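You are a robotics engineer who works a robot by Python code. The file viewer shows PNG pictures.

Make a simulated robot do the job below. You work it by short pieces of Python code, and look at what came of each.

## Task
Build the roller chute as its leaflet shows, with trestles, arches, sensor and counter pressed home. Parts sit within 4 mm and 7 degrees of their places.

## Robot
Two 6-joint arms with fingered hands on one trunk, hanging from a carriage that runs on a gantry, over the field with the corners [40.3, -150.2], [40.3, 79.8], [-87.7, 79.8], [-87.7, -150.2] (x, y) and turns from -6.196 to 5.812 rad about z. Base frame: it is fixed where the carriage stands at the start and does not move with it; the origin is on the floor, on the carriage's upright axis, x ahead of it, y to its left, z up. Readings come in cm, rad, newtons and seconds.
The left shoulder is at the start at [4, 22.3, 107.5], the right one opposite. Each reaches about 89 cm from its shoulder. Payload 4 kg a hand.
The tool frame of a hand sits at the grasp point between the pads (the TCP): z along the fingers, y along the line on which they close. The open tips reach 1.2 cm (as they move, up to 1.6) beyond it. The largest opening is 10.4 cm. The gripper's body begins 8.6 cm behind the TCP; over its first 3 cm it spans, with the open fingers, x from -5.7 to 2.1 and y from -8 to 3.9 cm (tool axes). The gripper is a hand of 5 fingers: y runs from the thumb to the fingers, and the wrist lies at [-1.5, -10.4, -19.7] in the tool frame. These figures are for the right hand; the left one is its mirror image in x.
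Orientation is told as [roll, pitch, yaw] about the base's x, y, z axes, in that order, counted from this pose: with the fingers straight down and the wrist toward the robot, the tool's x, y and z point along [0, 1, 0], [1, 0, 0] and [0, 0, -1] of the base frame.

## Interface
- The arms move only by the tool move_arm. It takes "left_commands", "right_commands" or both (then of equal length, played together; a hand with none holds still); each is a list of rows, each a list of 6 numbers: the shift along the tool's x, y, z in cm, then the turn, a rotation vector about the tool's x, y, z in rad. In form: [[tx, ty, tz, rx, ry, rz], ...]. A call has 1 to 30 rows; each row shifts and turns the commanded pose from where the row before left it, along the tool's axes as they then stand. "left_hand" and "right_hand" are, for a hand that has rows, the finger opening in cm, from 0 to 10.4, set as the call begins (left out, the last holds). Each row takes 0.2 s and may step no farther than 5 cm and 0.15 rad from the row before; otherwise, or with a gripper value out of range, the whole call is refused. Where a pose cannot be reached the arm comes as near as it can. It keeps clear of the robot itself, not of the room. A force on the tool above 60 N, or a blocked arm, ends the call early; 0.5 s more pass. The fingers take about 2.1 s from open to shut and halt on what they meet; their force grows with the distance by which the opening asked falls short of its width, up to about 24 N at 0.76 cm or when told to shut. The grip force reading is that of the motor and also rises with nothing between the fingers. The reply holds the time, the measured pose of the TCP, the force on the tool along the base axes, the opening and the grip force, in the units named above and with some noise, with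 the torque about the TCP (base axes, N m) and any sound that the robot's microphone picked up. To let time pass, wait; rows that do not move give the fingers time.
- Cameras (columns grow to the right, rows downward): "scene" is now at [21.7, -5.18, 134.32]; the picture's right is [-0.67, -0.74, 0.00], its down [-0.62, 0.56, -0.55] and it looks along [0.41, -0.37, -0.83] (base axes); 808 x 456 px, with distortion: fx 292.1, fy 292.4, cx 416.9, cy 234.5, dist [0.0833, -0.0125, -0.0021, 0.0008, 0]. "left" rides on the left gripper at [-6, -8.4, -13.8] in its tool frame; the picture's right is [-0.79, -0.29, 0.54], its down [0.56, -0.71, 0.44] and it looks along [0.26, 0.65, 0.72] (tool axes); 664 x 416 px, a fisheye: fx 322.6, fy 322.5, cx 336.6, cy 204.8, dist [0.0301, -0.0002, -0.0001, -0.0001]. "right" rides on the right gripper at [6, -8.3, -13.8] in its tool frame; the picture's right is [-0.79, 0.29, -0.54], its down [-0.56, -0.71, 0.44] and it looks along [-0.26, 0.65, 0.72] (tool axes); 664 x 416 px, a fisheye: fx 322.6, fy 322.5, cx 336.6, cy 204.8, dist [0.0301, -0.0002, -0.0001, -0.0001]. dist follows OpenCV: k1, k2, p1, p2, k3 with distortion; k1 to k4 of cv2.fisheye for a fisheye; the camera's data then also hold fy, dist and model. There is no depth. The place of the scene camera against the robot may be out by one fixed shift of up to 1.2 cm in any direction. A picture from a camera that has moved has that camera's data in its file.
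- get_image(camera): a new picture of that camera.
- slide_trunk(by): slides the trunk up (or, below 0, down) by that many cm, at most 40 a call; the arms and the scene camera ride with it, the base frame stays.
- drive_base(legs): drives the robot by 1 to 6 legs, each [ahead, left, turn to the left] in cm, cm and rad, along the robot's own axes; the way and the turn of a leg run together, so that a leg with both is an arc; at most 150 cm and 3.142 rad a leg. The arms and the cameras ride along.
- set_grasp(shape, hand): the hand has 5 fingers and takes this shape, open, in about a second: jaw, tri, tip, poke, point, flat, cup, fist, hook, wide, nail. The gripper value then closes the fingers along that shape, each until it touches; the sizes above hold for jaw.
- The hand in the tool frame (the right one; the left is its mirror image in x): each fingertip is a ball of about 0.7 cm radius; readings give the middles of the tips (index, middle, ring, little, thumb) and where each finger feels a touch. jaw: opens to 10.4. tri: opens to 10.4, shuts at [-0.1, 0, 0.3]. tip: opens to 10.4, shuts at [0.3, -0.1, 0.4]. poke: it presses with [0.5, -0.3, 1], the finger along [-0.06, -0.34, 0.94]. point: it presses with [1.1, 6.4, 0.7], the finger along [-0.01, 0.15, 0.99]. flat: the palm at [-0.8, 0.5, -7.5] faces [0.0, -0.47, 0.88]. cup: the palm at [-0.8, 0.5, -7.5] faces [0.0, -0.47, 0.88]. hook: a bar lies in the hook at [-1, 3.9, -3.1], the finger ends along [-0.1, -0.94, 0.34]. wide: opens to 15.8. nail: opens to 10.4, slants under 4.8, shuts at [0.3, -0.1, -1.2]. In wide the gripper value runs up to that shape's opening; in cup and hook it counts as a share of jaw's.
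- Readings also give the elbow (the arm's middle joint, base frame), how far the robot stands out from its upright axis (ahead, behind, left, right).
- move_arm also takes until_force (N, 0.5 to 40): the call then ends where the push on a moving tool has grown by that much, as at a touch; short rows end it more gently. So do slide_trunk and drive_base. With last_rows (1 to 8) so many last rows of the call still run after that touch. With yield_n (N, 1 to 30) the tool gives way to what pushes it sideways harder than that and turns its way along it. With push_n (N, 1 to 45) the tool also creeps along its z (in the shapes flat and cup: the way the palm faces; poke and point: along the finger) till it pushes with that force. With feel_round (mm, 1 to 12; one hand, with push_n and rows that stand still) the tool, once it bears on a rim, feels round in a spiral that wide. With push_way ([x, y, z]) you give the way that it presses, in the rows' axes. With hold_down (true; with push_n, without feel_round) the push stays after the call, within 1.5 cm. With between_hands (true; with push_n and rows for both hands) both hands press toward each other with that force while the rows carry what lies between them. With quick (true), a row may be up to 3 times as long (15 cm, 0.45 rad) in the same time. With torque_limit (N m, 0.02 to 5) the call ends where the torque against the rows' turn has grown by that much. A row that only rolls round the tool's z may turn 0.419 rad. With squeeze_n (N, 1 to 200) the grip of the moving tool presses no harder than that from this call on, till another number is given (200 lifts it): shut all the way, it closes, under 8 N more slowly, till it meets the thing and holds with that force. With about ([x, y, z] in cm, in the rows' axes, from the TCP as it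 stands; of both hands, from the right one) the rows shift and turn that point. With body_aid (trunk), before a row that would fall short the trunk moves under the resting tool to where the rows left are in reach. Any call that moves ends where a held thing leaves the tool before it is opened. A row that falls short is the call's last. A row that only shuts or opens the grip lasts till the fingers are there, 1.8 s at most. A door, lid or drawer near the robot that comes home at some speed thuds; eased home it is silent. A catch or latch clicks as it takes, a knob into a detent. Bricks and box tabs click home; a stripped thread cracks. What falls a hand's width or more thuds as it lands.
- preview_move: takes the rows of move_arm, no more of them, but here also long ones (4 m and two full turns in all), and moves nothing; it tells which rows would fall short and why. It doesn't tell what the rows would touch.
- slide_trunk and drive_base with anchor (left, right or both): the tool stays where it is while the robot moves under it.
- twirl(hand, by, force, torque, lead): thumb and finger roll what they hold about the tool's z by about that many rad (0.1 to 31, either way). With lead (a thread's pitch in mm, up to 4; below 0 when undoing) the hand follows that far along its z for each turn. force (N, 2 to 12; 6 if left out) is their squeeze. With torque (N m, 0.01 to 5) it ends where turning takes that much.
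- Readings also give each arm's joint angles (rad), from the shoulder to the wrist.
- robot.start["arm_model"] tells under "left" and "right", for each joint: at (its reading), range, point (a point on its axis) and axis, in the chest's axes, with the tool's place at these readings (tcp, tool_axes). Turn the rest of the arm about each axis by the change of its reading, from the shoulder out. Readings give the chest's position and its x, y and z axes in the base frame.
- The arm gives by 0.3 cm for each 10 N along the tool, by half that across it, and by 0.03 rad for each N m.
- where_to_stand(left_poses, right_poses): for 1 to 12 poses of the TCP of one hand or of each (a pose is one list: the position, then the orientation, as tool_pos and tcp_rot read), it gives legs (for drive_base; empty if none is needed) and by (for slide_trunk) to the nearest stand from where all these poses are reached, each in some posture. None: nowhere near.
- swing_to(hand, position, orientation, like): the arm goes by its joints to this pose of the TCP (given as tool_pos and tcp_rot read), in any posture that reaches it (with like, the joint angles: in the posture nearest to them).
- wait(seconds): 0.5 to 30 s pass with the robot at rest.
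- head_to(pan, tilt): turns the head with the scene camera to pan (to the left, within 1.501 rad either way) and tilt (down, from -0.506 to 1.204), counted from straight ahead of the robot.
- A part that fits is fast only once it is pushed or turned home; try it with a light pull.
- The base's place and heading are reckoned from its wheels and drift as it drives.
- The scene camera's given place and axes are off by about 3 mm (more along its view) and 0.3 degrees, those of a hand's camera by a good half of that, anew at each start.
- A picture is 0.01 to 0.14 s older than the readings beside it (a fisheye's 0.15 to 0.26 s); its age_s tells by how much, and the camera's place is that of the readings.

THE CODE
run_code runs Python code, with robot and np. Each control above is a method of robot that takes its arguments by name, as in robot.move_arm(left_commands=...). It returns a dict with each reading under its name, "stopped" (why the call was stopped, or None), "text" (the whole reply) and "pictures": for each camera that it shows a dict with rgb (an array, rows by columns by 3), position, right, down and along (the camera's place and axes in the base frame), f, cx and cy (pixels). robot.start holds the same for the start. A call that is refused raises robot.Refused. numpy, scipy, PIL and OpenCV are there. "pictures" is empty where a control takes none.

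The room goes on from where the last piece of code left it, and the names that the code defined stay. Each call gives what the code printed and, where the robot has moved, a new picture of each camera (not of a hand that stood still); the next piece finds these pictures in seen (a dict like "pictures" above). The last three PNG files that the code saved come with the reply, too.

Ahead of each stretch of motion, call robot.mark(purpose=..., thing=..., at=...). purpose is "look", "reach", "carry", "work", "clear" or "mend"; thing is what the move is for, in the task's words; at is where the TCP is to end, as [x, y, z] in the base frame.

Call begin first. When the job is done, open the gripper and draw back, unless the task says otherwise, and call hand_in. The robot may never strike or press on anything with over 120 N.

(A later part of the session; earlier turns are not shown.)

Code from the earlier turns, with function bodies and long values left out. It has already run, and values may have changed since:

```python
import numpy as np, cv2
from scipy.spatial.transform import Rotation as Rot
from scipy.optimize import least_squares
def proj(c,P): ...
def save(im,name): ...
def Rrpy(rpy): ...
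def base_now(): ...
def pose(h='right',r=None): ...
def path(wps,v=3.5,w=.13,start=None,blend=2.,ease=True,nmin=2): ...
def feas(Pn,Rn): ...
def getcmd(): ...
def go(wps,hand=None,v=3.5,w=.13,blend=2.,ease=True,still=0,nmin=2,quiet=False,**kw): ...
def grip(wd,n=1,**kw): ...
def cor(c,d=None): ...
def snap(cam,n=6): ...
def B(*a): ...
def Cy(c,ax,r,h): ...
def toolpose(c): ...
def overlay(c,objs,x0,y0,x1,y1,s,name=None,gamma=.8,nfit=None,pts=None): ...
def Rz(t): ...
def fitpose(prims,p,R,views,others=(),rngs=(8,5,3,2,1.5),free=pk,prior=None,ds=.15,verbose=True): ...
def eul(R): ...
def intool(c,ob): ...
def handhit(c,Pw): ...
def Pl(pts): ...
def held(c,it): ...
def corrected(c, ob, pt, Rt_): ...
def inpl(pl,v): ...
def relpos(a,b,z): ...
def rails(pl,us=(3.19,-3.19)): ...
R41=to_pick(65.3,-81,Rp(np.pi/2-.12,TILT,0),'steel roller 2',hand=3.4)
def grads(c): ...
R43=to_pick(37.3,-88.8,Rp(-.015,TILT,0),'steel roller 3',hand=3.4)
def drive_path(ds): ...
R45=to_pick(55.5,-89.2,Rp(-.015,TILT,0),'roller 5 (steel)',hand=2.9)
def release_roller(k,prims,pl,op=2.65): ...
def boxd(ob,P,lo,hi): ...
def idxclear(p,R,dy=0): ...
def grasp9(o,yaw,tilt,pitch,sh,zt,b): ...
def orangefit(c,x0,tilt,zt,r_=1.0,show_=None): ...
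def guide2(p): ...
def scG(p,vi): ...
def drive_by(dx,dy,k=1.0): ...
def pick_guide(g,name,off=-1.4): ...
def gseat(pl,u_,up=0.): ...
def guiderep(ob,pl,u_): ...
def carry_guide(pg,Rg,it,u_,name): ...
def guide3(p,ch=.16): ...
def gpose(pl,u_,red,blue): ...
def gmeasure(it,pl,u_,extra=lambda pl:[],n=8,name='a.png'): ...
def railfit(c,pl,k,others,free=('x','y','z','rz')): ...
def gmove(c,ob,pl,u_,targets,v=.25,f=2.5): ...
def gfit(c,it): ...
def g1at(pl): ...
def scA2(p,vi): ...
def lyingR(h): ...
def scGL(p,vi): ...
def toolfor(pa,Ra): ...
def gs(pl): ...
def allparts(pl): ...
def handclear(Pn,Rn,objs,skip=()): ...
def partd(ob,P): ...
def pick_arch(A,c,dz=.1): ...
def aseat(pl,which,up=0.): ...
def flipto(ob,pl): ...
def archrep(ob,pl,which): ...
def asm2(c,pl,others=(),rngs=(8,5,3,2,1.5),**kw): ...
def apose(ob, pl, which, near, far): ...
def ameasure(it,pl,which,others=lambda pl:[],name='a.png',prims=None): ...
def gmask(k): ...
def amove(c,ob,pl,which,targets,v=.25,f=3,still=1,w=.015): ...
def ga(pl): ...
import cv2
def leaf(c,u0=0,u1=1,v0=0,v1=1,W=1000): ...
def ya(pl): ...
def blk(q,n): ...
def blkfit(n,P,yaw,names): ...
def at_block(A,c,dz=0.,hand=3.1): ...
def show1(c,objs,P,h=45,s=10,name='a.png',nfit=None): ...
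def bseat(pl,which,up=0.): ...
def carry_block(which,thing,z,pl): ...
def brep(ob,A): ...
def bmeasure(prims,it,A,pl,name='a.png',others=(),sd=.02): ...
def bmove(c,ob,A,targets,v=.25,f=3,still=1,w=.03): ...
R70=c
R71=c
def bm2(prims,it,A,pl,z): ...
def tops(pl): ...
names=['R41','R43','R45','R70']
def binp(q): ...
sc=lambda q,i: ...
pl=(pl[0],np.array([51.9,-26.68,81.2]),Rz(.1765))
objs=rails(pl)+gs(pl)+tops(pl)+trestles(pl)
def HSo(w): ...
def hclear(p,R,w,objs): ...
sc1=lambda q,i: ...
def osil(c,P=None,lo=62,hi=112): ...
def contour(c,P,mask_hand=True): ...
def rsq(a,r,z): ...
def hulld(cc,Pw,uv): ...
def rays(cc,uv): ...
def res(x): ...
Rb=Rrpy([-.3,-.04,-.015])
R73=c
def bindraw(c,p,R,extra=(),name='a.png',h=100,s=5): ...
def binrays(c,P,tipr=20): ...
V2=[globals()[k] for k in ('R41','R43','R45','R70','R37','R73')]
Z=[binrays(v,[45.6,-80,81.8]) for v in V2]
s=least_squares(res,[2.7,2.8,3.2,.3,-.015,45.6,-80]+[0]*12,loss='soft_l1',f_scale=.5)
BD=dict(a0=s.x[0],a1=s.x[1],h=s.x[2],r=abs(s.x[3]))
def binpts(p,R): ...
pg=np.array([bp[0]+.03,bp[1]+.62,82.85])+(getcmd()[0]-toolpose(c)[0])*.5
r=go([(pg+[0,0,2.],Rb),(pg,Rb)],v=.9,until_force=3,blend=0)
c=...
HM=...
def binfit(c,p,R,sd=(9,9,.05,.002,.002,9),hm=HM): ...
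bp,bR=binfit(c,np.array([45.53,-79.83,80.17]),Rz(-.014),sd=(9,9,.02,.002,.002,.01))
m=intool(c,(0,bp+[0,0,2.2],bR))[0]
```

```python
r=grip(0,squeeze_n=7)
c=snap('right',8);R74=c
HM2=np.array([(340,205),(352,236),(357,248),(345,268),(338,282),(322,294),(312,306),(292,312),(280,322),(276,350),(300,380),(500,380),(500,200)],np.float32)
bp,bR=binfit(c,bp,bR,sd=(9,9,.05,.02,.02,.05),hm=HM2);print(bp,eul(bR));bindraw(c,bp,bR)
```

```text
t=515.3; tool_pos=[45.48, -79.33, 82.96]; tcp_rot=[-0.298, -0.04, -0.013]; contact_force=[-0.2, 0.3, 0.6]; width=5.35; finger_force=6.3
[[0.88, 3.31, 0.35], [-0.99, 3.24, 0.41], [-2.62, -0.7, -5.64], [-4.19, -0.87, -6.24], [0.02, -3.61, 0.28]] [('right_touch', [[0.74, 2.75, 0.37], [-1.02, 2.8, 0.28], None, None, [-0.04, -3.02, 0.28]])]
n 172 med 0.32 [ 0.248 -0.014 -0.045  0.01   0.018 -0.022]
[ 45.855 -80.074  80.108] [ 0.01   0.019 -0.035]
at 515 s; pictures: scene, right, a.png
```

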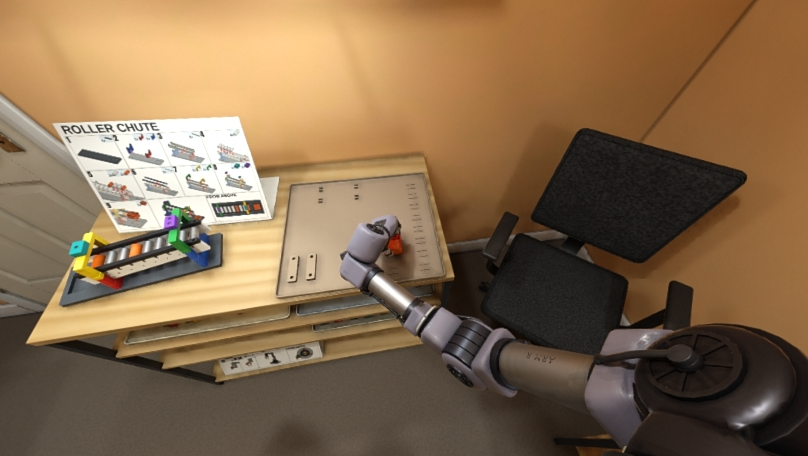

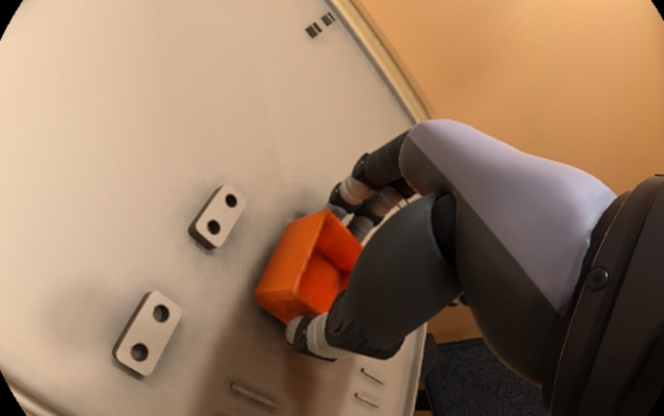

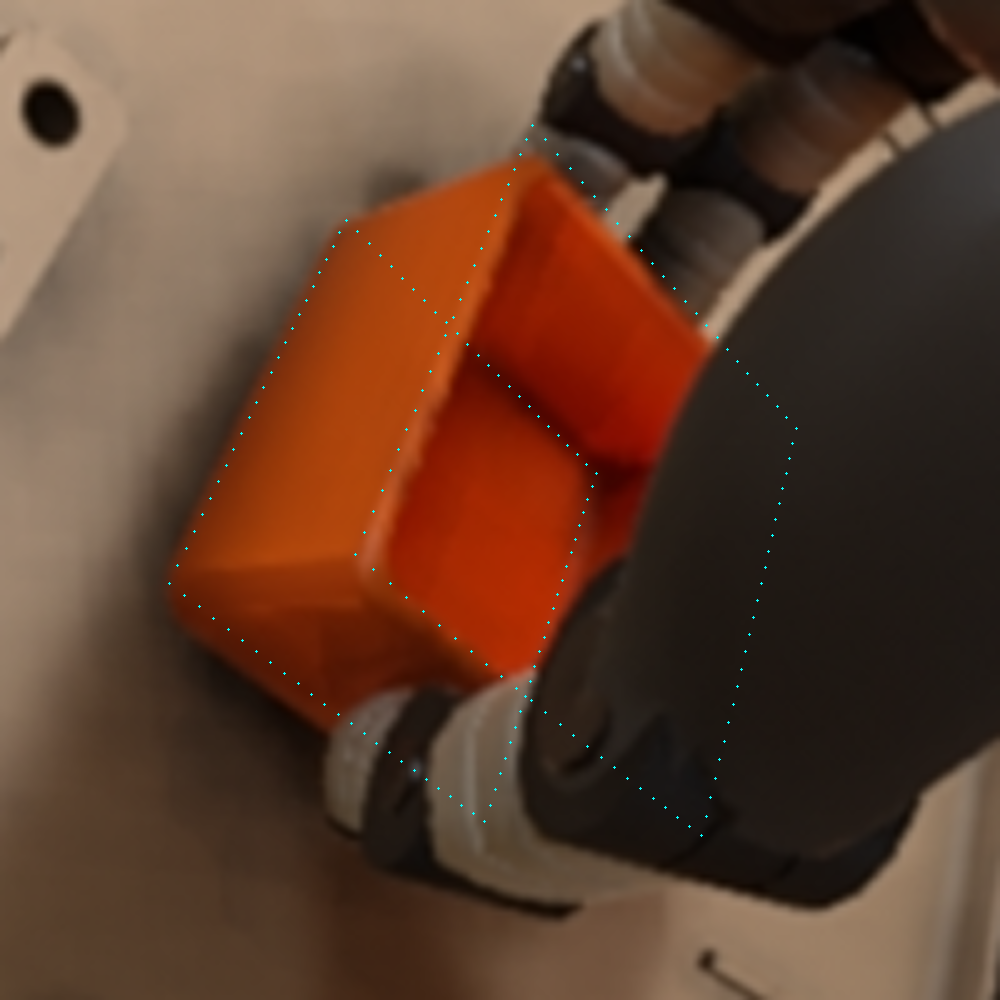

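```python
pk_=inpl(pl,[0,27.52,0]);print(pk_,base_now(),R71['base'] if 'base' in R71 else None)
Rp_=Rrpy([-.3,-.04,.1765]);p,R=getcmd()
for rel in ((56,-38),(58,-34),(60,-31)):
    rows,Pn,Rn_=path([(p+[0,0,3],R),(relpos(*rel,99.6),Rp_),(relpos(*rel,83.),Rp_)],3,.13,start=getcmd());print(rel,feas(Pn,Rn_),np.array(base_now()[:2])+pk_[:2]-relpos(*rel,0)[:2])
print([ (k,np.round(globals()[k]['base'],1).tolist()) for k in names+['R15','R16','R24','R54','R55','R66'] if k in globals()])
print([l for l in robot.get_image(camera='left')['text'].split('\n')][:30])
VV=[R73,R74,R70,R45,R43,R41]
def bbox(q): 
    a,h,ch=q['a'],q['h'],q['ch'];return [B(-a,a,-a,a,ch,h)]
for v in (R74,): v['masks']=[HM2.tolist()]
q=dict(a=2.78,h=3.15,ch=.1,yaw=-.015,z=80.18)
for i,xy in enumerate([(45.53,-79.83),(45.68,-80.06),(45.8,-80.09),(45.54,-80.12),(45.55,-80.04),(45.45,-79.92)]): q['x%d'%i],q['y%d'%i]=xy
scb=lambda q,i:[(bbox(q),np.array([q['x%d'%i],q['y%d'%i],q['z']]),Rz(q['yaw']))]
ims=[]
for i,v in enumerate(VV):
    o=scb(q,i);uv=proj(cor(v),o[0][1]+[0,0,1.6])[0].astype(int);x0=int(np.clip(uv[0]-70,0,524));y0=int(np.clip(uv[1]-70,0,276))
    ims.append(overlay(v,o,x0,y0,x0+140,y0+140,4,None,gamma=.75))
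save(np.vstack([np.hstack(ims[:3]),np.hstack(ims[3:])]),'a.png')
```

```text
[47.068  0.412 81.2  ] (np.float64(-22.02), np.float64(-89.14), np.float64(0.7346064286499135)) (np.float64(-17.86), np.float64(-17.11), np.float64(0.739913872975035))
(56, -38) (np.float64(0.39817417702649244), np.float64(0.0035132244926390434)) [-19.961  -8.924]
(58, -34) (np.float64(0.31794617167381567), np.float64(0.0046082538345508595)) [-18.764 -13.233]
(60, -31) (np.float64(0.25253473250767655), np.float64(0.0007389832851162306)) [-18.237 -16.8  ]
[('R41', [-1.8, -89.0, 0.7]), ('R43', [-29.6, -95.0, 0.7]), ('R45', [-12.6, -95.1, 0.7]), ('R70', [-26.4, -75.9, 0.7]), ('R15', [-15.9, -16.2, 0.7]), ('R16', [-15.9, -16.2, 0.7]), ('R24', [-19.1, -25.7, 0.7]), ('R54', [-13.9, -25.6, 0.7]), ('R55', [-13.9, -25.6, 0.7]), ('R66', [-19.4, -15.4, 0.7])]
['taken']
at 515 s; pictures: a.png
```

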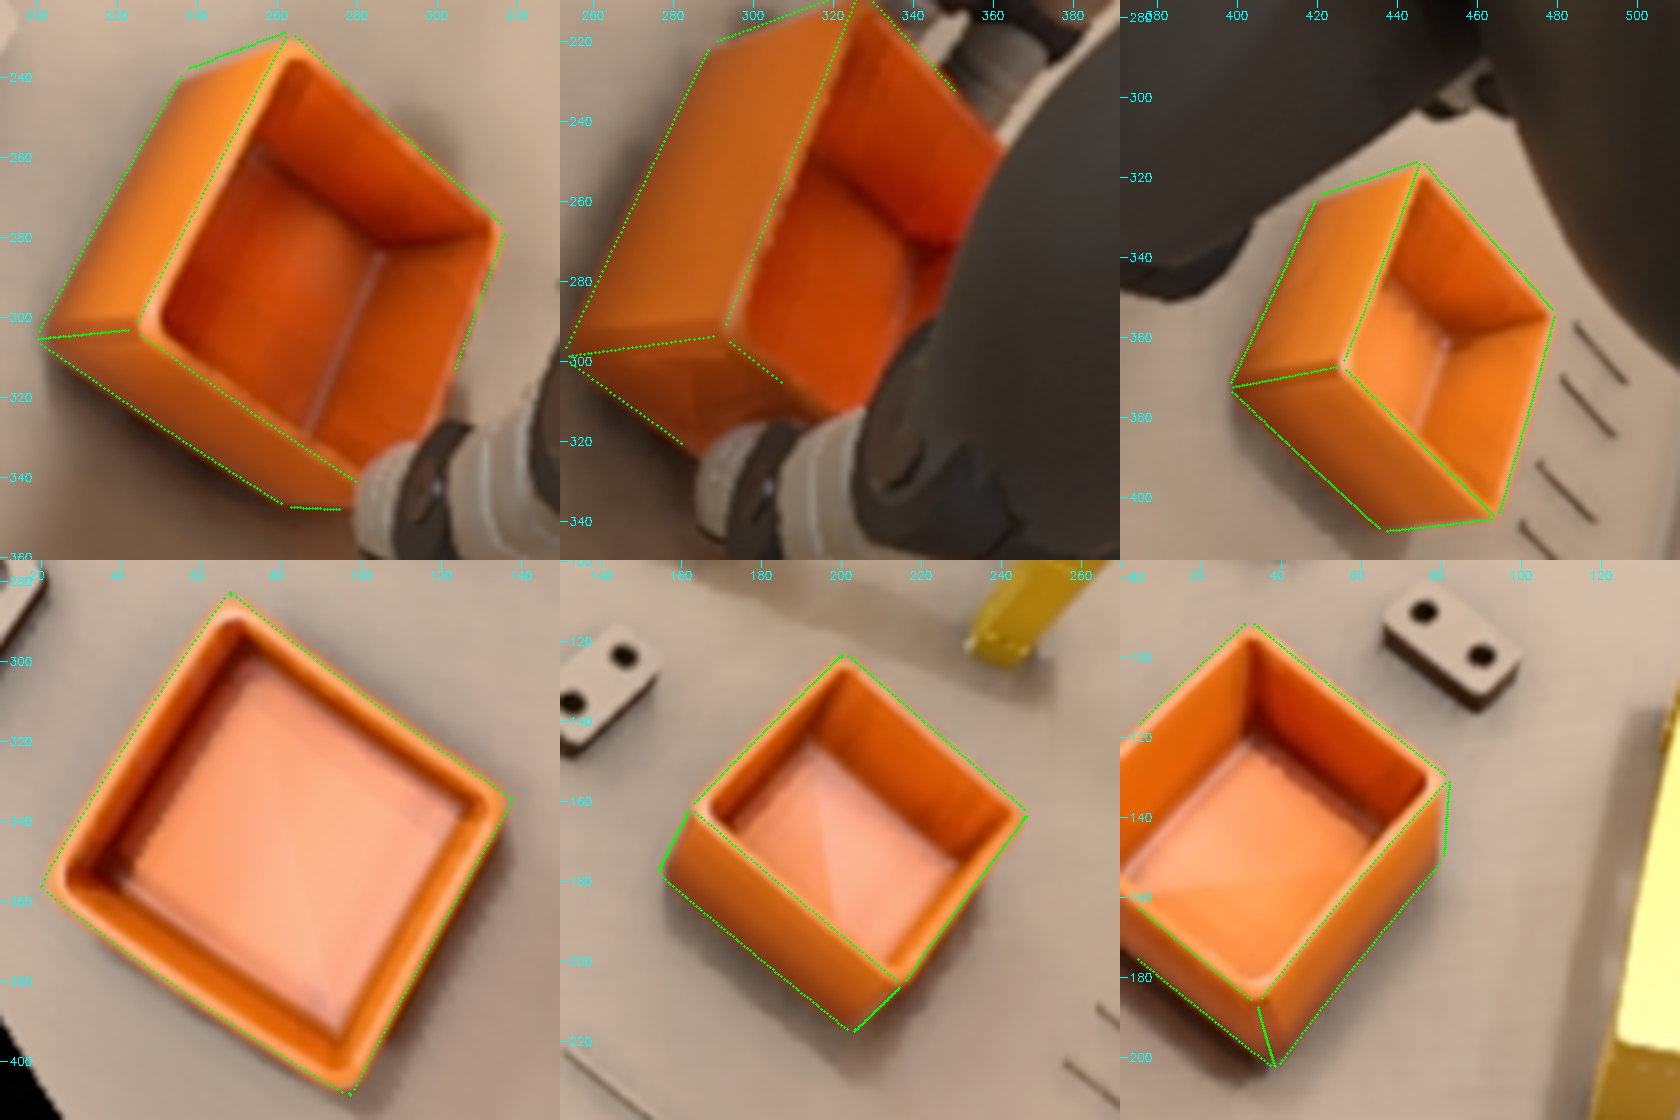

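```python
BINB=[B(-2.79,2.79,-2.79,2.79,.1,3.15)]
ob=fitpose(BINB,np.array([45.7,-80.06,80.18]),Rz(-.02),[R74],rngs=(3,2,1.5),free=('x','y','rz'),ds=.08);it=intool(R74,ob);print(it[0],eul(ob[2]))
Rp_=Rz(.1765-eul(ob[2])[2])@getcmd()[1]
tg=inpl(pl,[0,27.52,0])-Rp_@it[0];print(tg)
robot.mark(purpose='carry',thing='orange bin',at=[float(tg[0]),float(tg[1]),float(tg[2]-.6)])
p,R=getcmd();ph=relpos(58,-34,99.6)
r=go([(p+[0,0,3],R),(ph,Rp_)],v=2.5,w=.14,hand=0,squeeze_n=10);print(r.get('right_touch'))
r=drive_by(tg[0]-ph[0],tg[1]+.8-ph[1]);print(r.get('right_touch'))
print([hclear(np.r_[tg[:2]+[0,.8*(z-86)/13],z],Rp_,5.6,objs) for z in range(86,99,2)])
```

```text
n 252 rms 0.46 | x=-0.096(0.012) y=0.000(0.009) rz=-0.031(0.005)
[-0.018 -0.089  2.964] [ 0.     0.    -0.051]
[46.856  1.28  84.028]
t=517.3; tool_pos=[43.84, -75.49, 99.69]; tcp_rot=[-0.297, -0.041, 0.213]; contact_force=[-0.1, -0.2, 0.7]; width=5.12; finger_force=10.2
[[0.79, 2.83, 0.43], [-1.07, 2.82, 0.39], None, None, [-0.04, -2.95, 0.34]]
t=521.6; tool_pos=[46.69, 2.62, 99.55]; tcp_rot=[-0.297, -0.042, 0.207]; contact_force=[-1.1, -0.3, -0.7]; width=5.12; finger_force=9.7
[[0.82, 2.81, 0.4], [-1.01, 2.78, 0.35], None, None, [0.06, -2.84, 0.32]]
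[(np.float64(3.13), 4), (np.float64(3.08), 4), (np.float64(3.68), 4), (np.float64(4.96), 4), (np.float64(6.45), 13), (np.float64(7.29), 4), (np.float64(8.15), 4)]
at 522 s; pictures: scene, right, left
```

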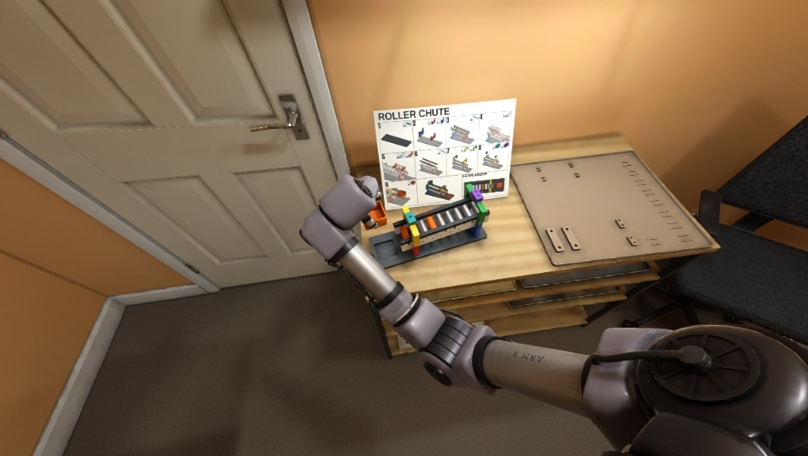

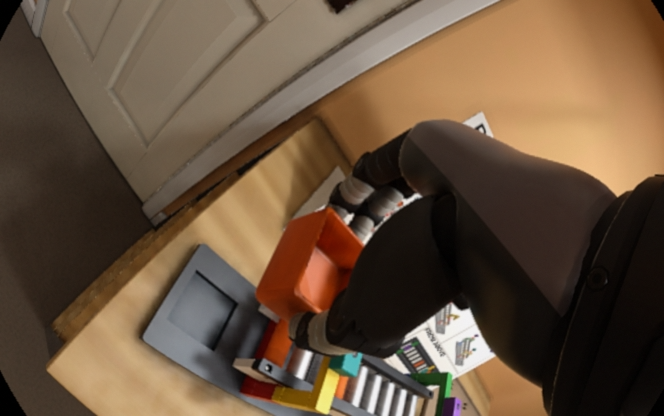

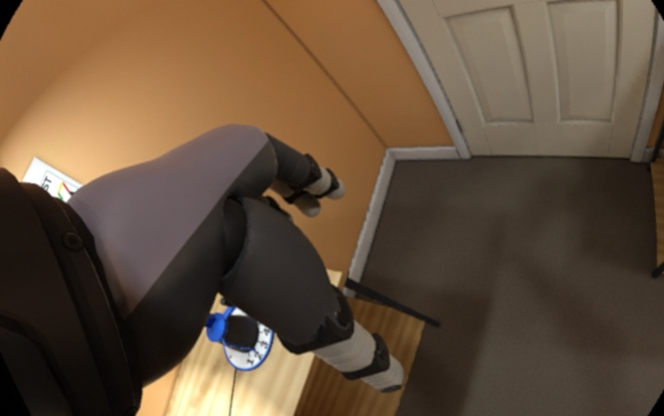

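```python
c=snap('right',8);R75=c;c['masks']=[HM2.tolist()];ob=(BINB,)+held(c,it)
pl2=asm2(c,pl,[ob]+tops(pl),rngs=(12,8,6,4,3,2,1.5));print(pl2[1],eul(pl2[2]),inpl(pl2,[0,27.52,0]))
if np.linalg.norm(inpl(pl2,[0,27.52,0])-pk_)<.8:
    r=go([(np.r_[tg[:2]+[0,.6],90],Rp_),(np.r_[tg[:2]+[0,.2],86.5],Rp_)],v=2.2,still=1)
    c=snap('right',10);R76=c;c['masks']=[HM2.tolist()]
    ob=fitpose(BINB,*held(c,it),[c],rngs=(4,3,2,1.5),ds=.08,prior={'rx':(0,.02),'ry':(0,.02),'z':(0,.05)});print(intool(c,ob)[0],eul(ob[2]))
    pl2=asm2(c,pl2,[ob]+tops(pl),rngs=(8,6,4,3,2,1.5));print(pl2[1],eul(pl2[2]),inpl(pl2,[0,27.52,0]))
_=overlay(c,[ob]+allparts(pl2),150,170,400,416,5,'a.png',gamma=.7,nfit=2)
```

```text
n 888 rms 0.39 | x=0.243(0.016) y=-0.195(0.015) z=0.134(0.033) rz=-0.001(0.001)
[ 52.13  -26.877  81.334] [0.    0.    0.175] [47.335  0.222 81.334]
t=523.4; tool_pos=[46.82, 1.74, 86.63]; tcp_rot=[-0.297, -0.039, 0.214]; contact_force=[-0.1, 0.2, 0.5]; width=5.12; finger_force=9.4
n 209 rms 0.37 | x=-0.034(0.051) y=0.091(0.018) z=-0.021(0.045) rx=0.019(0.005) ry=0.027(0.005) rz=0.012(0.005)
[ 0.08  -0.103  2.956] [0.022 0.026 0.189]
n 484 rms 0.31 | x=0.102(0.018) y=0.153(0.014) z=-0.265(0.022) rz=0.002(0.001)
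[ 52.257 -26.719  81.068] [0.    0.    0.178] [47.394  0.368 81.068]
at 523 s; pictures: scene, right, a.png
```

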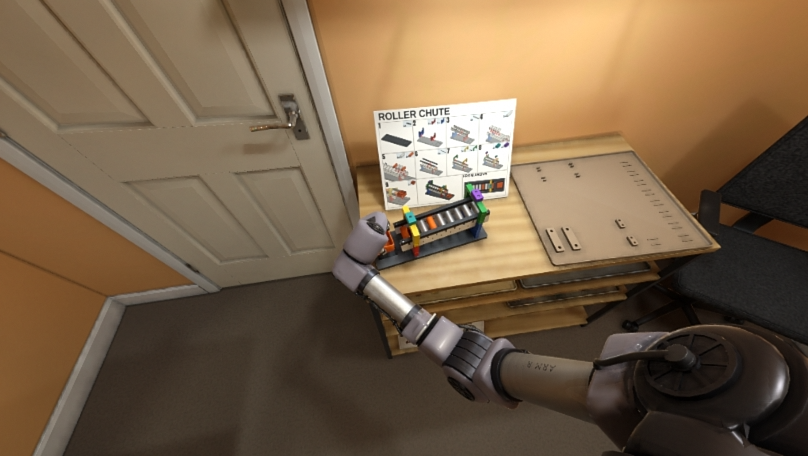

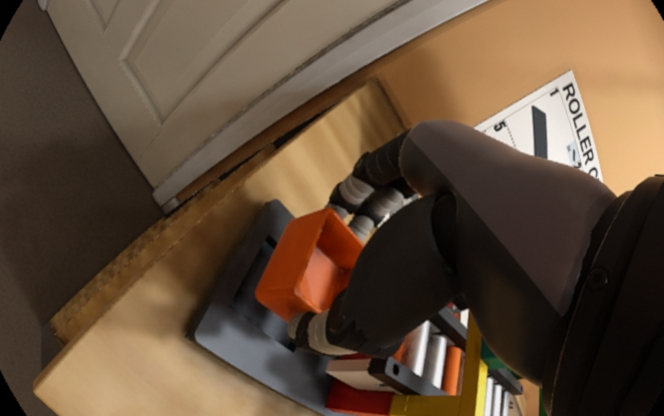

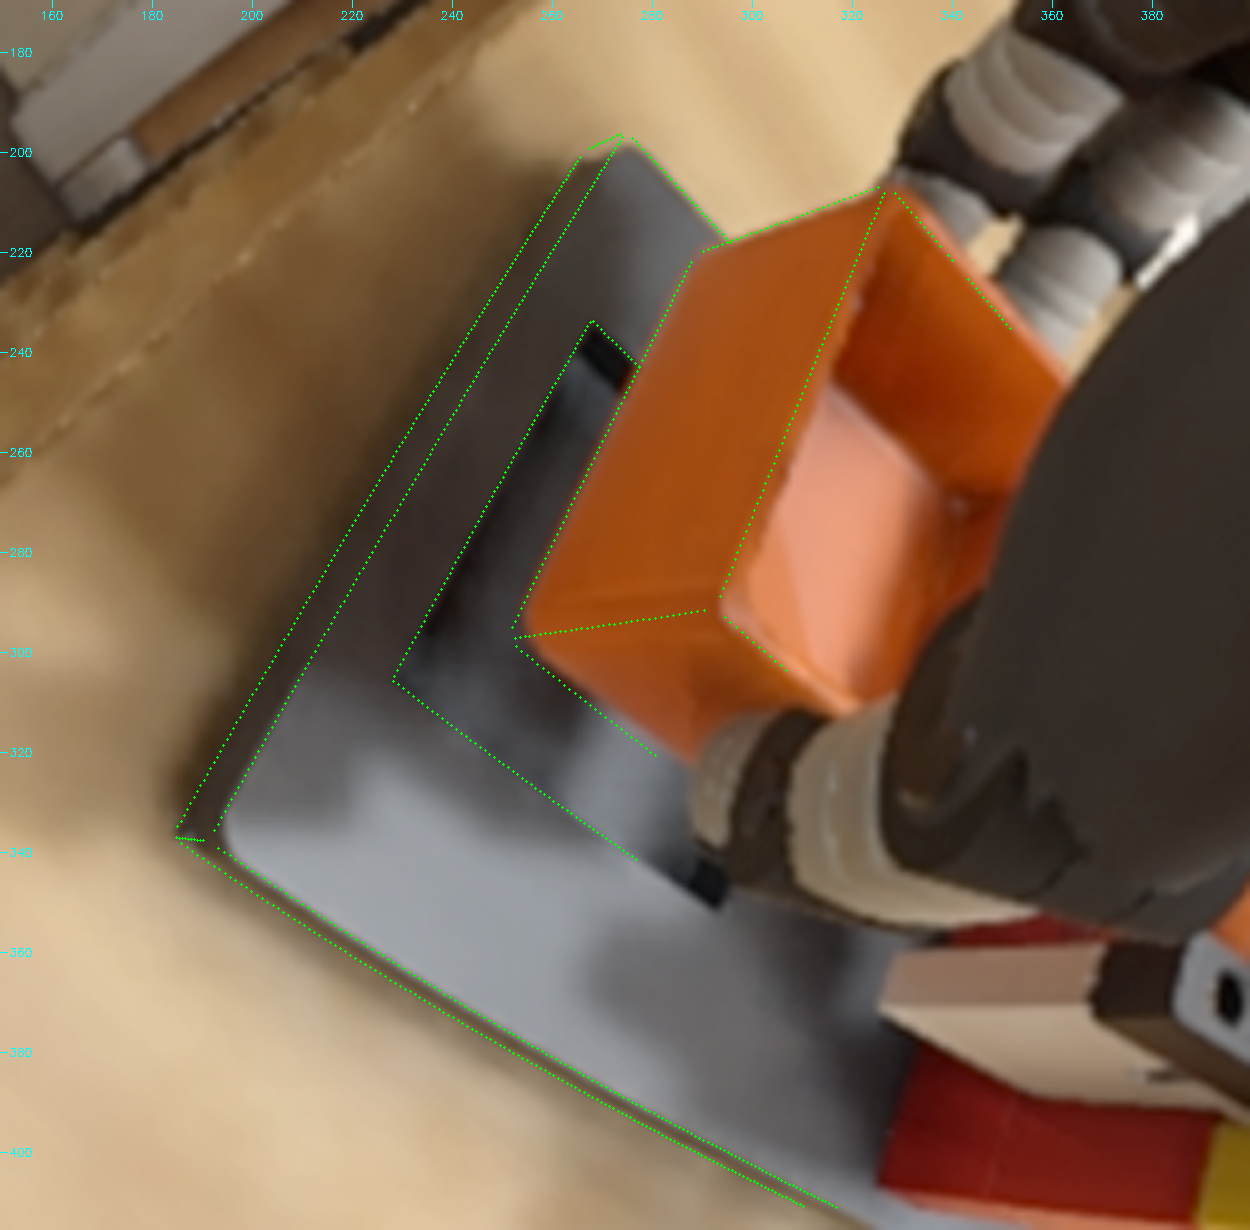

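```python
a_,r_,h_,t_=2.79,.3,3.15,.27
BINL=[Pl([[-a_+.5,a_,.06],[a_-.5,a_,.06]]),Pl([[-a_,a_-.5,.06],[-a_,-.5,.06]]),Pl([[a_-.03,a_-.5,h_-.03],[a_-.03,-.5,h_-.03]]),Cy([a_-r_,a_-r_,1.6],2,r_,1.1),
      Pl([[-a_+.6,a_-t_,h_-.03],[a_-.6,a_-t_,h_-.03]]),Pl([[-a_+t_,a_-.6,h_-.03],[-a_+t_,-.5,h_-.03]])]
def binmeas(c,it,pl,prior={'rx':(0,.01),'ry':(0,.01),'z':(0,.04)}):
    c['masks']=[HM2.tolist()];p0,R0_=held(c,it)
    ob=fitpose(BINL,p0,R0_,[c],rngs=(3,2,1.5),ds=.06,prior=prior);it2=intool(c,ob)
    pl=asm2(c,pl,[(BINB,ob[1],ob[2])]+tops(pl),rngs=(6,4,3,2,1.5))
    print('in tool',it2[0],' bin from pocket',pl[2].T@(ob[1]-inpl(pl,[0,27.52,0])),eul(pl[2].T@ob[2]),' plate z',pl[1][2])
    overlay(c,[ob]+[(pl[0],pl[1],pl[2])],200,180,380,360,6,'a.png',gamma=.7,nfit=2)
    return ob,pl,it2
R74['masks']=[HM2.tolist()]
o74=fitpose(BINL,np.array([45.65,-80.06,80.18]),Rz(-.03),[R74],rngs=(3,2,1.5),ds=.06,prior={'rx':(0,.003),'ry':(0,.003),'z':(0,.02)});it=intool(R74,o74);print(it[0],eul(o74[2]))
ob,pl2,it2=binmeas(c,it,pl2)
```

```text
Traceback (most recent call last):
  File "code29", line 8, in fitpose
    q=efit({k:0. for k in pk},sc,views,list(free),rngs=rngs,prior=prior,nfit=1,ds=ds,verbose=verbose)
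  File "code26", line 113, in efit
    ok,Pw,T,cn=visible(c,objs,k,ds)
               ~~~~~~~^^^^^^^^^^^^^
  File "code26", line 78, in visible
    prims,p,R=objs[k];o=R.T@(c['position']-p);P,T,cn,ids,N=edge_pts(prims,o,ds=ds);ok=np.ones(len(P),bool)
                                                           ~~~~~~~~^^^^^^^^^^^^^^^
  File "code30", line 30, in edge_pts
    sol=[p for p in prims if p[0]!='poly'];assert all(p[0]!='poly' for p in prims[:len(sol)])
                                                  ~~~^^^^^^^^^^^^^^^^^^^^^^^^^^^^^^^^^^^^^^^^
AssertionError
at 523 s; pictures: none, as the robot has not moved
```

```python
BINL=[p for p in BINL if p[0]!='poly']+[p for p in BINL if p[0]=='poly']
o74=fitpose(BINL,np.array([45.65,-80.06,80.18]),Rz(-.03),[R74],rngs=(3,2,1.5),ds=.06,prior={'rx':(0,.003),'ry':(0,.003),'z':(0,.02)});it=intool(R74,o74);print(it[0],eul(o74[2]))
ob,pl2,it2=binmeas(c,it,pl2)
```

```text
n 295 rms 0.45 | x=0.032(0.016) y=0.020(0.013) z=-0.002(0.018) rx=-0.007(0.003) ry=-0.001(0.003) rz=0.013(0.005)
[ 0.003 -0.011  2.963] [-0.007 -0.001 -0.017]
n 280 rms 0.31 | x=0.127(0.028) y=0.060(0.013) z=-0.029(0.031) rx=0.018(0.004) ry=-0.003(0.005) rz=0.003(0.004)
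n 475 rms 0.30 | x=-0.000(0.017) y=-0.001(0.014) z=-0.002(0.021) rz=-0.000(0.001)
in tool [0.044 0.125 2.987]  bin from pocket [0.068 0.673 2.822] [ 0.009 -0.005  0.035]  plate z 81.06641290621465
at 523 s; pictures: a.png
```

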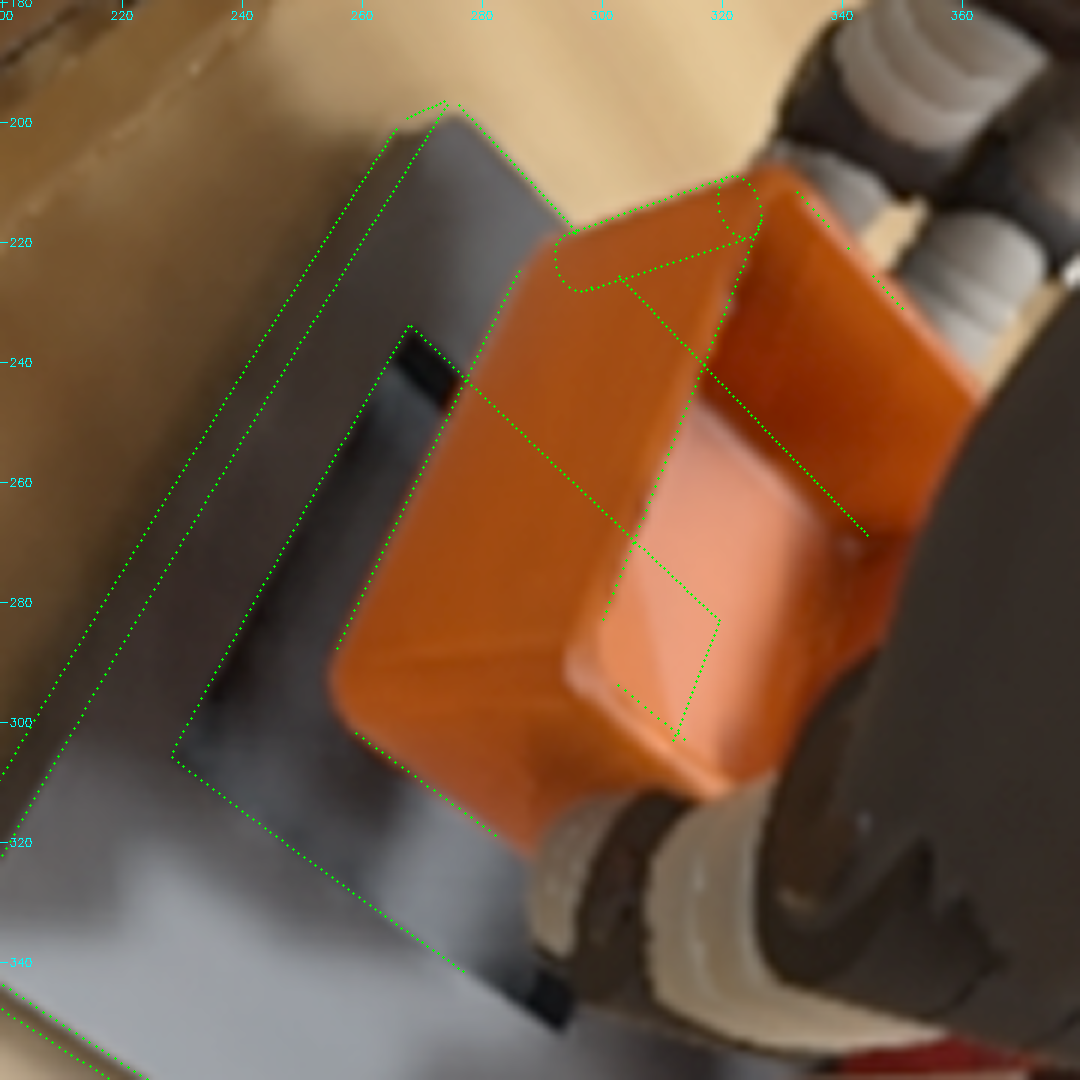

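```python
def binmove(c,ob,pl,targets,yaw=0.,v=.4,f=2.5,still=1):
    W=[corrected(c,ob,inpl(pl,np.array(t,float)+[0,27.52,0]),Rz(yaw)@ob[2]) for t in targets]
    r=go(W,v=v,w=.02,until_force=f,ease=False,blend=0,still=still);print('torque',r.get('right_torque'),r.get('right_touch'));return r
it=it2
r=binmove(c,ob,pl2,[(0,.08,1.),(0,.03,.5)],yaw=-.027,v=.5)
c=snap('right',10);R77=c;ob,pl2,it2=binmeas(c,it,pl2)
```

```text
t=525.4; tool_pos=[46.8, 0.83, 84.24]; tcp_rot=[-0.298, -0.039, 0.185]; contact_force=[-0.2, 0.6, 0.6]; width=5.12; finger_force=9.9
torque [0.0, -0.01, 0.02] [[0.73, 2.81, 0.44], [-0.97, 2.85, 0.44], None, None, [0.05, -2.92, 0.36]]
n 285 rms 0.30 | x=0.015(0.026) y=0.009(0.014) z=0.002(0.031) rx=0.003(0.004) ry=-0.005(0.005) rz=0.009(0.004)
n 335 rms 0.25 | x=-0.089(0.020) y=-0.085(0.015) z=0.029(0.021) rz=-0.001(0.001)
in tool [0.049 0.141 2.983]  bin from pocket [0.017 0.023 0.191] [ 0.013 -0.011  0.016]  plate z 81.09528733018766
at 525 s; pictures: scene, right, a.png
```

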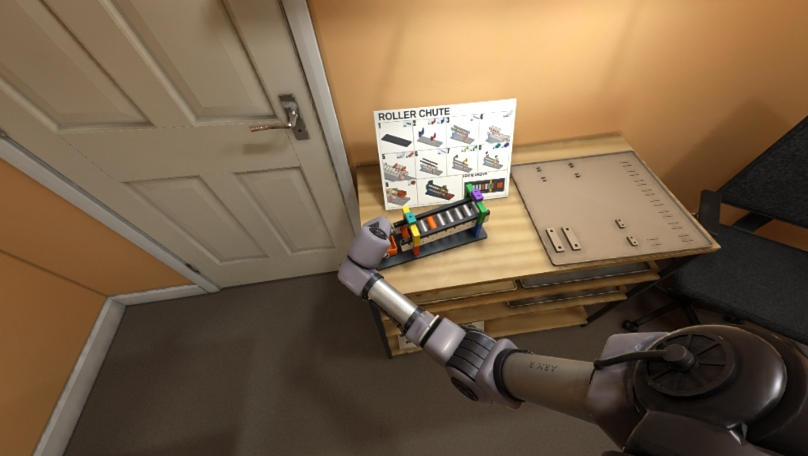

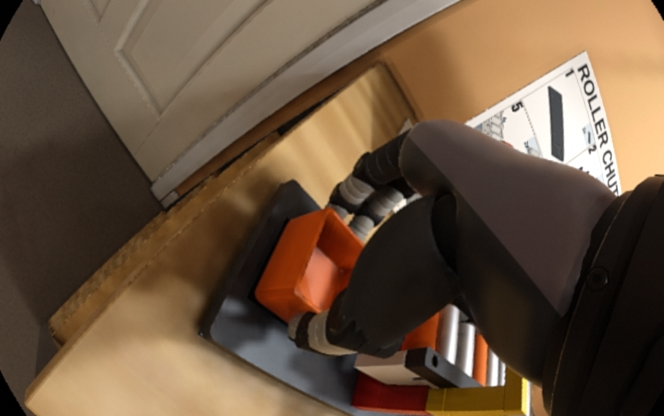

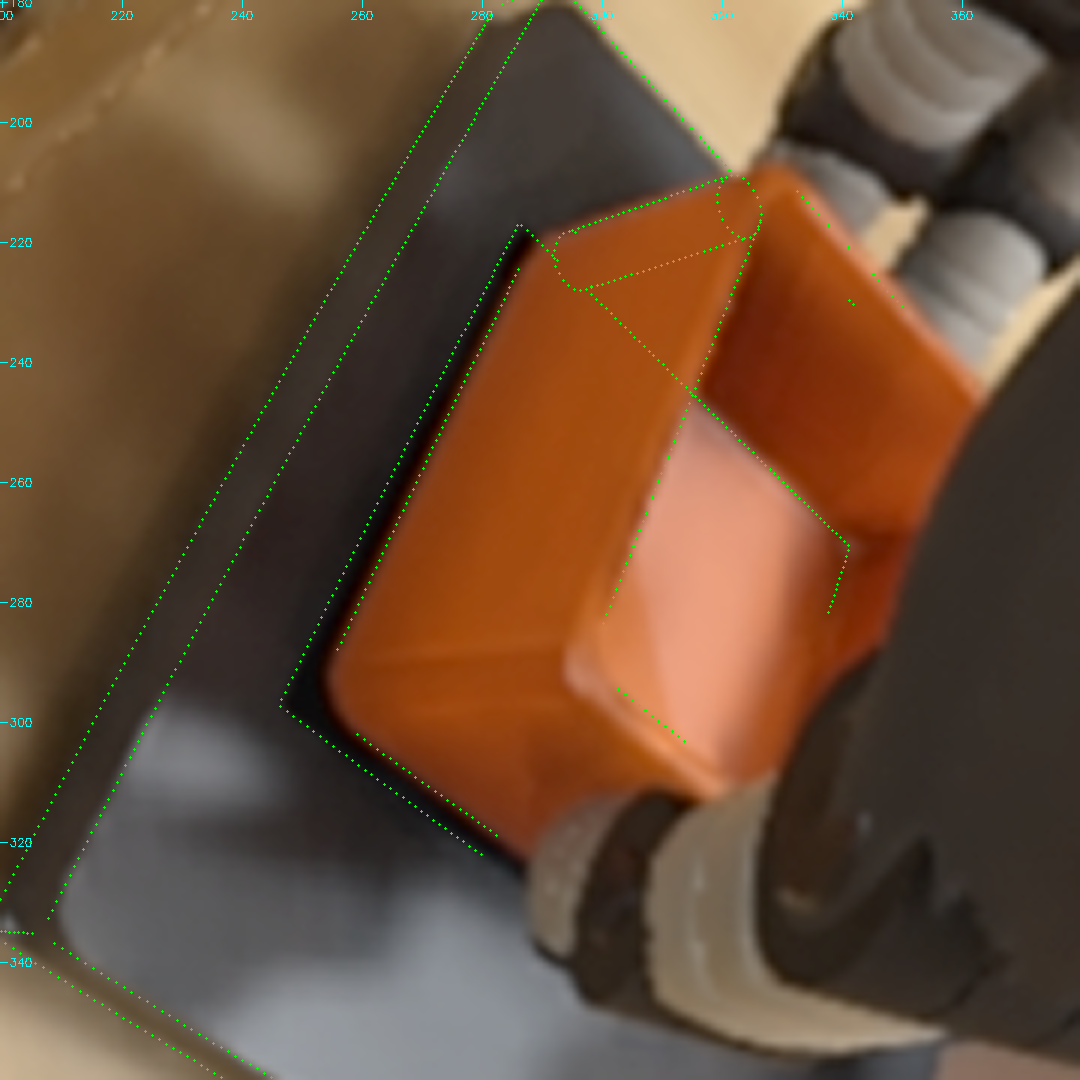

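```python
r=binmove(c,ob,pl2,[(.02,0.01,0.),(.02,0.01,-1.)],yaw=-.006,v=.16,f=3)
c=snap('right',10);R78=c;ob,pl2,it2=binmeas(c,it,pl2)
print(hclear(*pose(),5.6,rails(pl2)+gs(pl2)+tops(pl2)))
```

```text
t=527.4; tool_pos=[46.78, 0.91, 83.14]; tcp_rot=[-0.299, -0.04, 0.178]; contact_force=[0.3, -0.6, -0.2]; width=5.12; finger_force=9.6
torque [-0.01, 0.02, -0.02] [[0.75, 2.84, 0.45], [-1.04, 2.78, 0.4], None, None, [0.0, -2.86, 0.27]]
n 211 rms 0.35 | x=-0.121(0.043) y=0.082(0.029) z=0.015(0.031) rx=0.017(0.006) ry=0.013(0.005) rz=0.005(0.007)
n 339 rms 0.27 | x=-0.002(0.020) y=0.103(0.015) z=0.153(0.021) rz=0.001(0.001)
in tool [0.135 0.02  2.939]  bin from pocket [-0.102 -0.014 -0.891] [0.026 0.004 0.004]  plate z 81.24854500323238
(np.float64(1.34), 10)
at 527 s; pictures: scene, right, a.png
```

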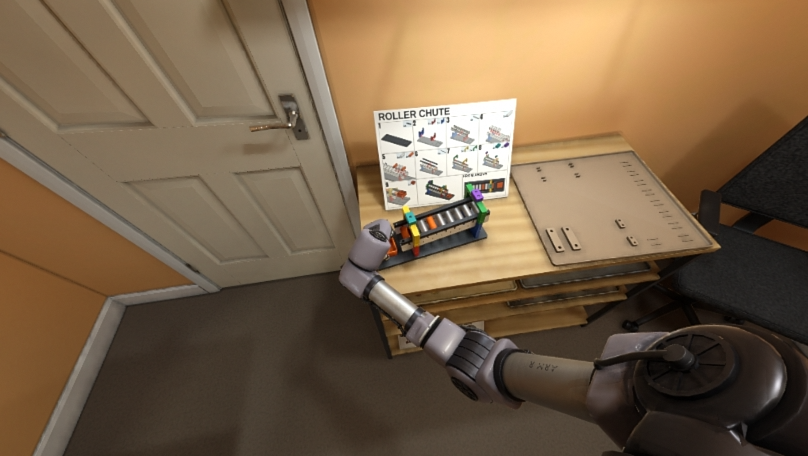

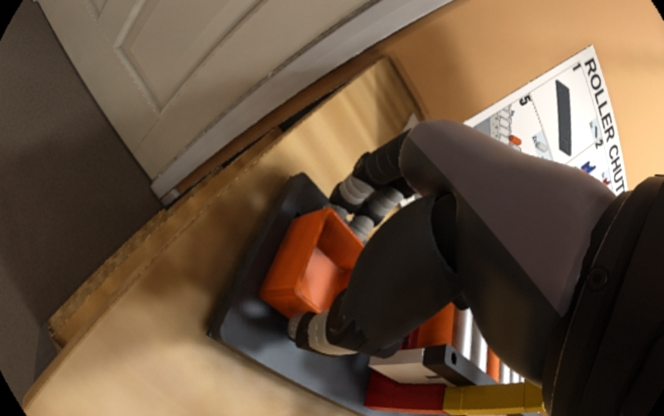

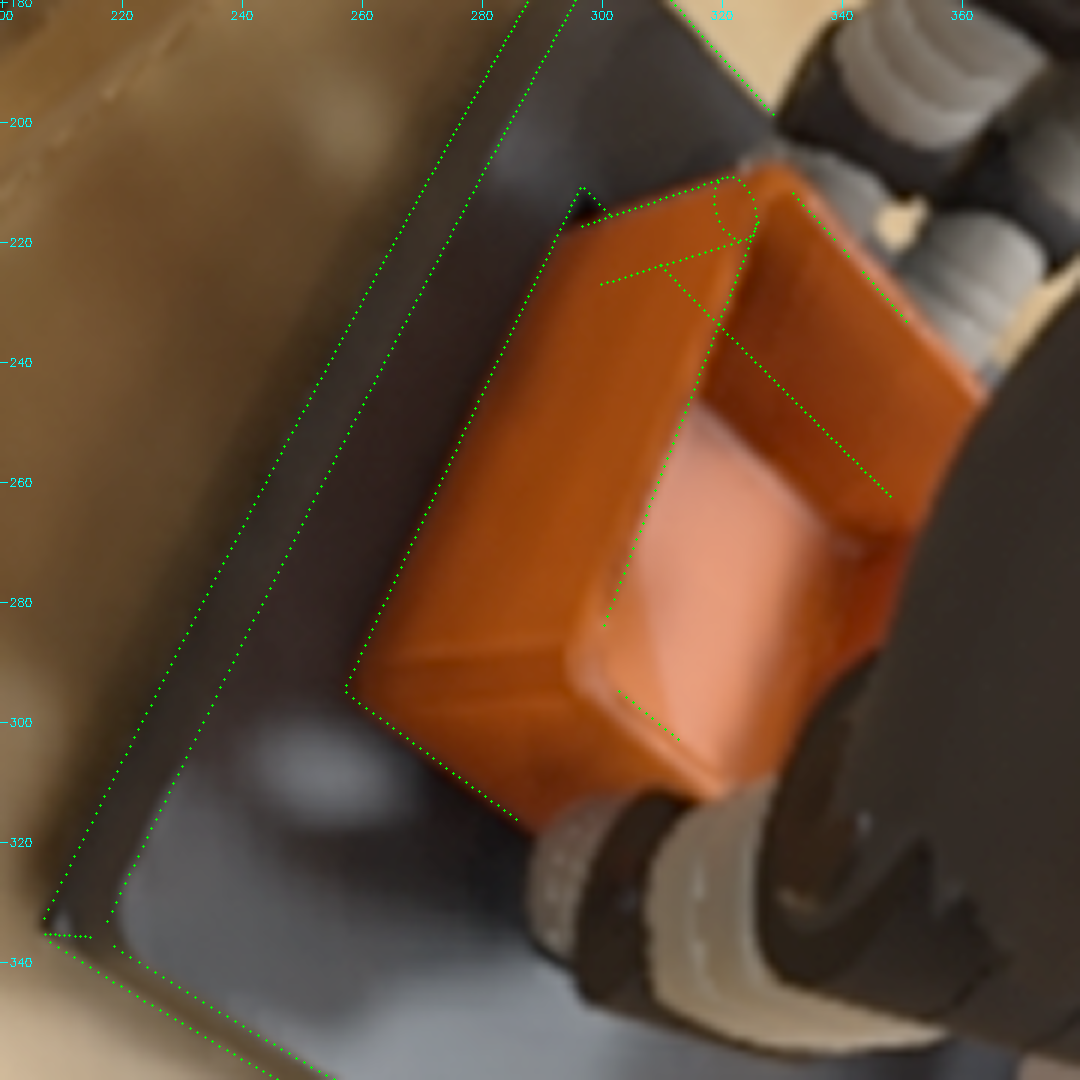

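```python
p,R=getcmd()
r=go([(p+[0,0,-.5],R)],v=.12,until_force=2,ease=False,blend=0);print(r.get('right_torque'),r.get('right_touch'))
print([ (w,hclear(*pose(),w,rails(pl2)+gs(pl2)+tops(pl2))) for w in (5.6,7.)])
```

```text
t=528.7; tool_pos=[47.0, 0.77, 82.99]; tcp_rot=[-0.299, -0.038, 0.178]; contact_force=[-0.8, -0.7, 1.1]; width=5.16; finger_force=9.9
   >> ["stopped in row 4 (right hand): the force on the tool changed by as much as was asked; the commanded pose now lies on the row's line, as far along as the tool got"]
[-0.04, 0.05, 0.0] [[0.75, 2.89, 0.44], [-1.08, 2.81, 0.28], None, None, [0.01, -2.97, 0.34]]
[(5.6, (np.float64(1.03), 10)), (7.0, (np.float64(1.03), 10))]
at 529 s; pictures: scene
```

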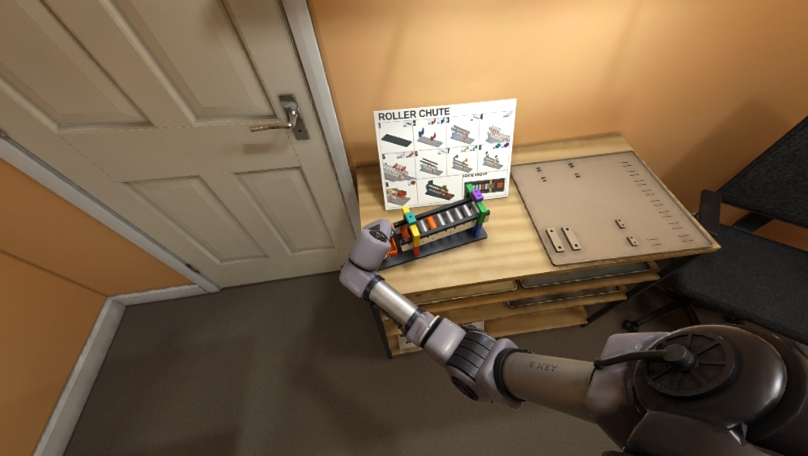

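```python
robot.mark(purpose='clear',thing='orange bin',at=[36.,1.,102.])
grip(7.2)
p,R=getcmd()
r=go([(p+[0,.3,3.5],R),(p+[-.3,1.2,10],R)],v=1.8,blend=1.5)
R79=snap('right',8)
r=go([(np.array([36.,1.,102.]),Rrpy([-.05,-.04,0.]))],v=3,still=1)
R80=snap('right',10);S80=snap('scene',10)
save(np.hstack([cv2.resize(np.asarray(v['rgb'])[130:416,100:500].astype(np.uint8),None,fx=2.2,fy=2.2,interpolation=cv2.INTER_CUBIC) for v in (R79,R80)]),'a.png')
save(cv2.resize(np.asarray(S80['rgb'])[170:290,340:520].astype(np.uint8),None,fx=7,fy=7,interpolation=cv2.INTER_CUBIC),'b.png')
```

```text
t=530.2; tool_pos=[47.0, 0.75, 82.96]; tcp_rot=[-0.299, -0.038, 0.178]; contact_force=[0.7, -0.3, 0.4]; width=7.16; finger_force=0.1
[[0.87, 4.23, 0.31], [-0.97, 4.28, 0.43], [-2.62, -0.73, -5.58], [-4.24, -0.85, -6.28], [0.02, -4.43, 0.38]] []
t=531.9; tool_pos=[46.52, 1.96, 92.94]; tcp_rot=[-0.299, -0.04, 0.178]; contact_force=[-0.4, -0.5, -0.3]; width=7.17; finger_force=0.1
t=533.4; tool_pos=[38.62, 1.09, 99.73]; tcp_rot=[-0.11, -0.046, 0.046]; contact_force=[-0.3, 0.3, 0.2]; width=7.17; finger_force=0.0
at 533 s; pictures: scene, right, a.png, b.png
```

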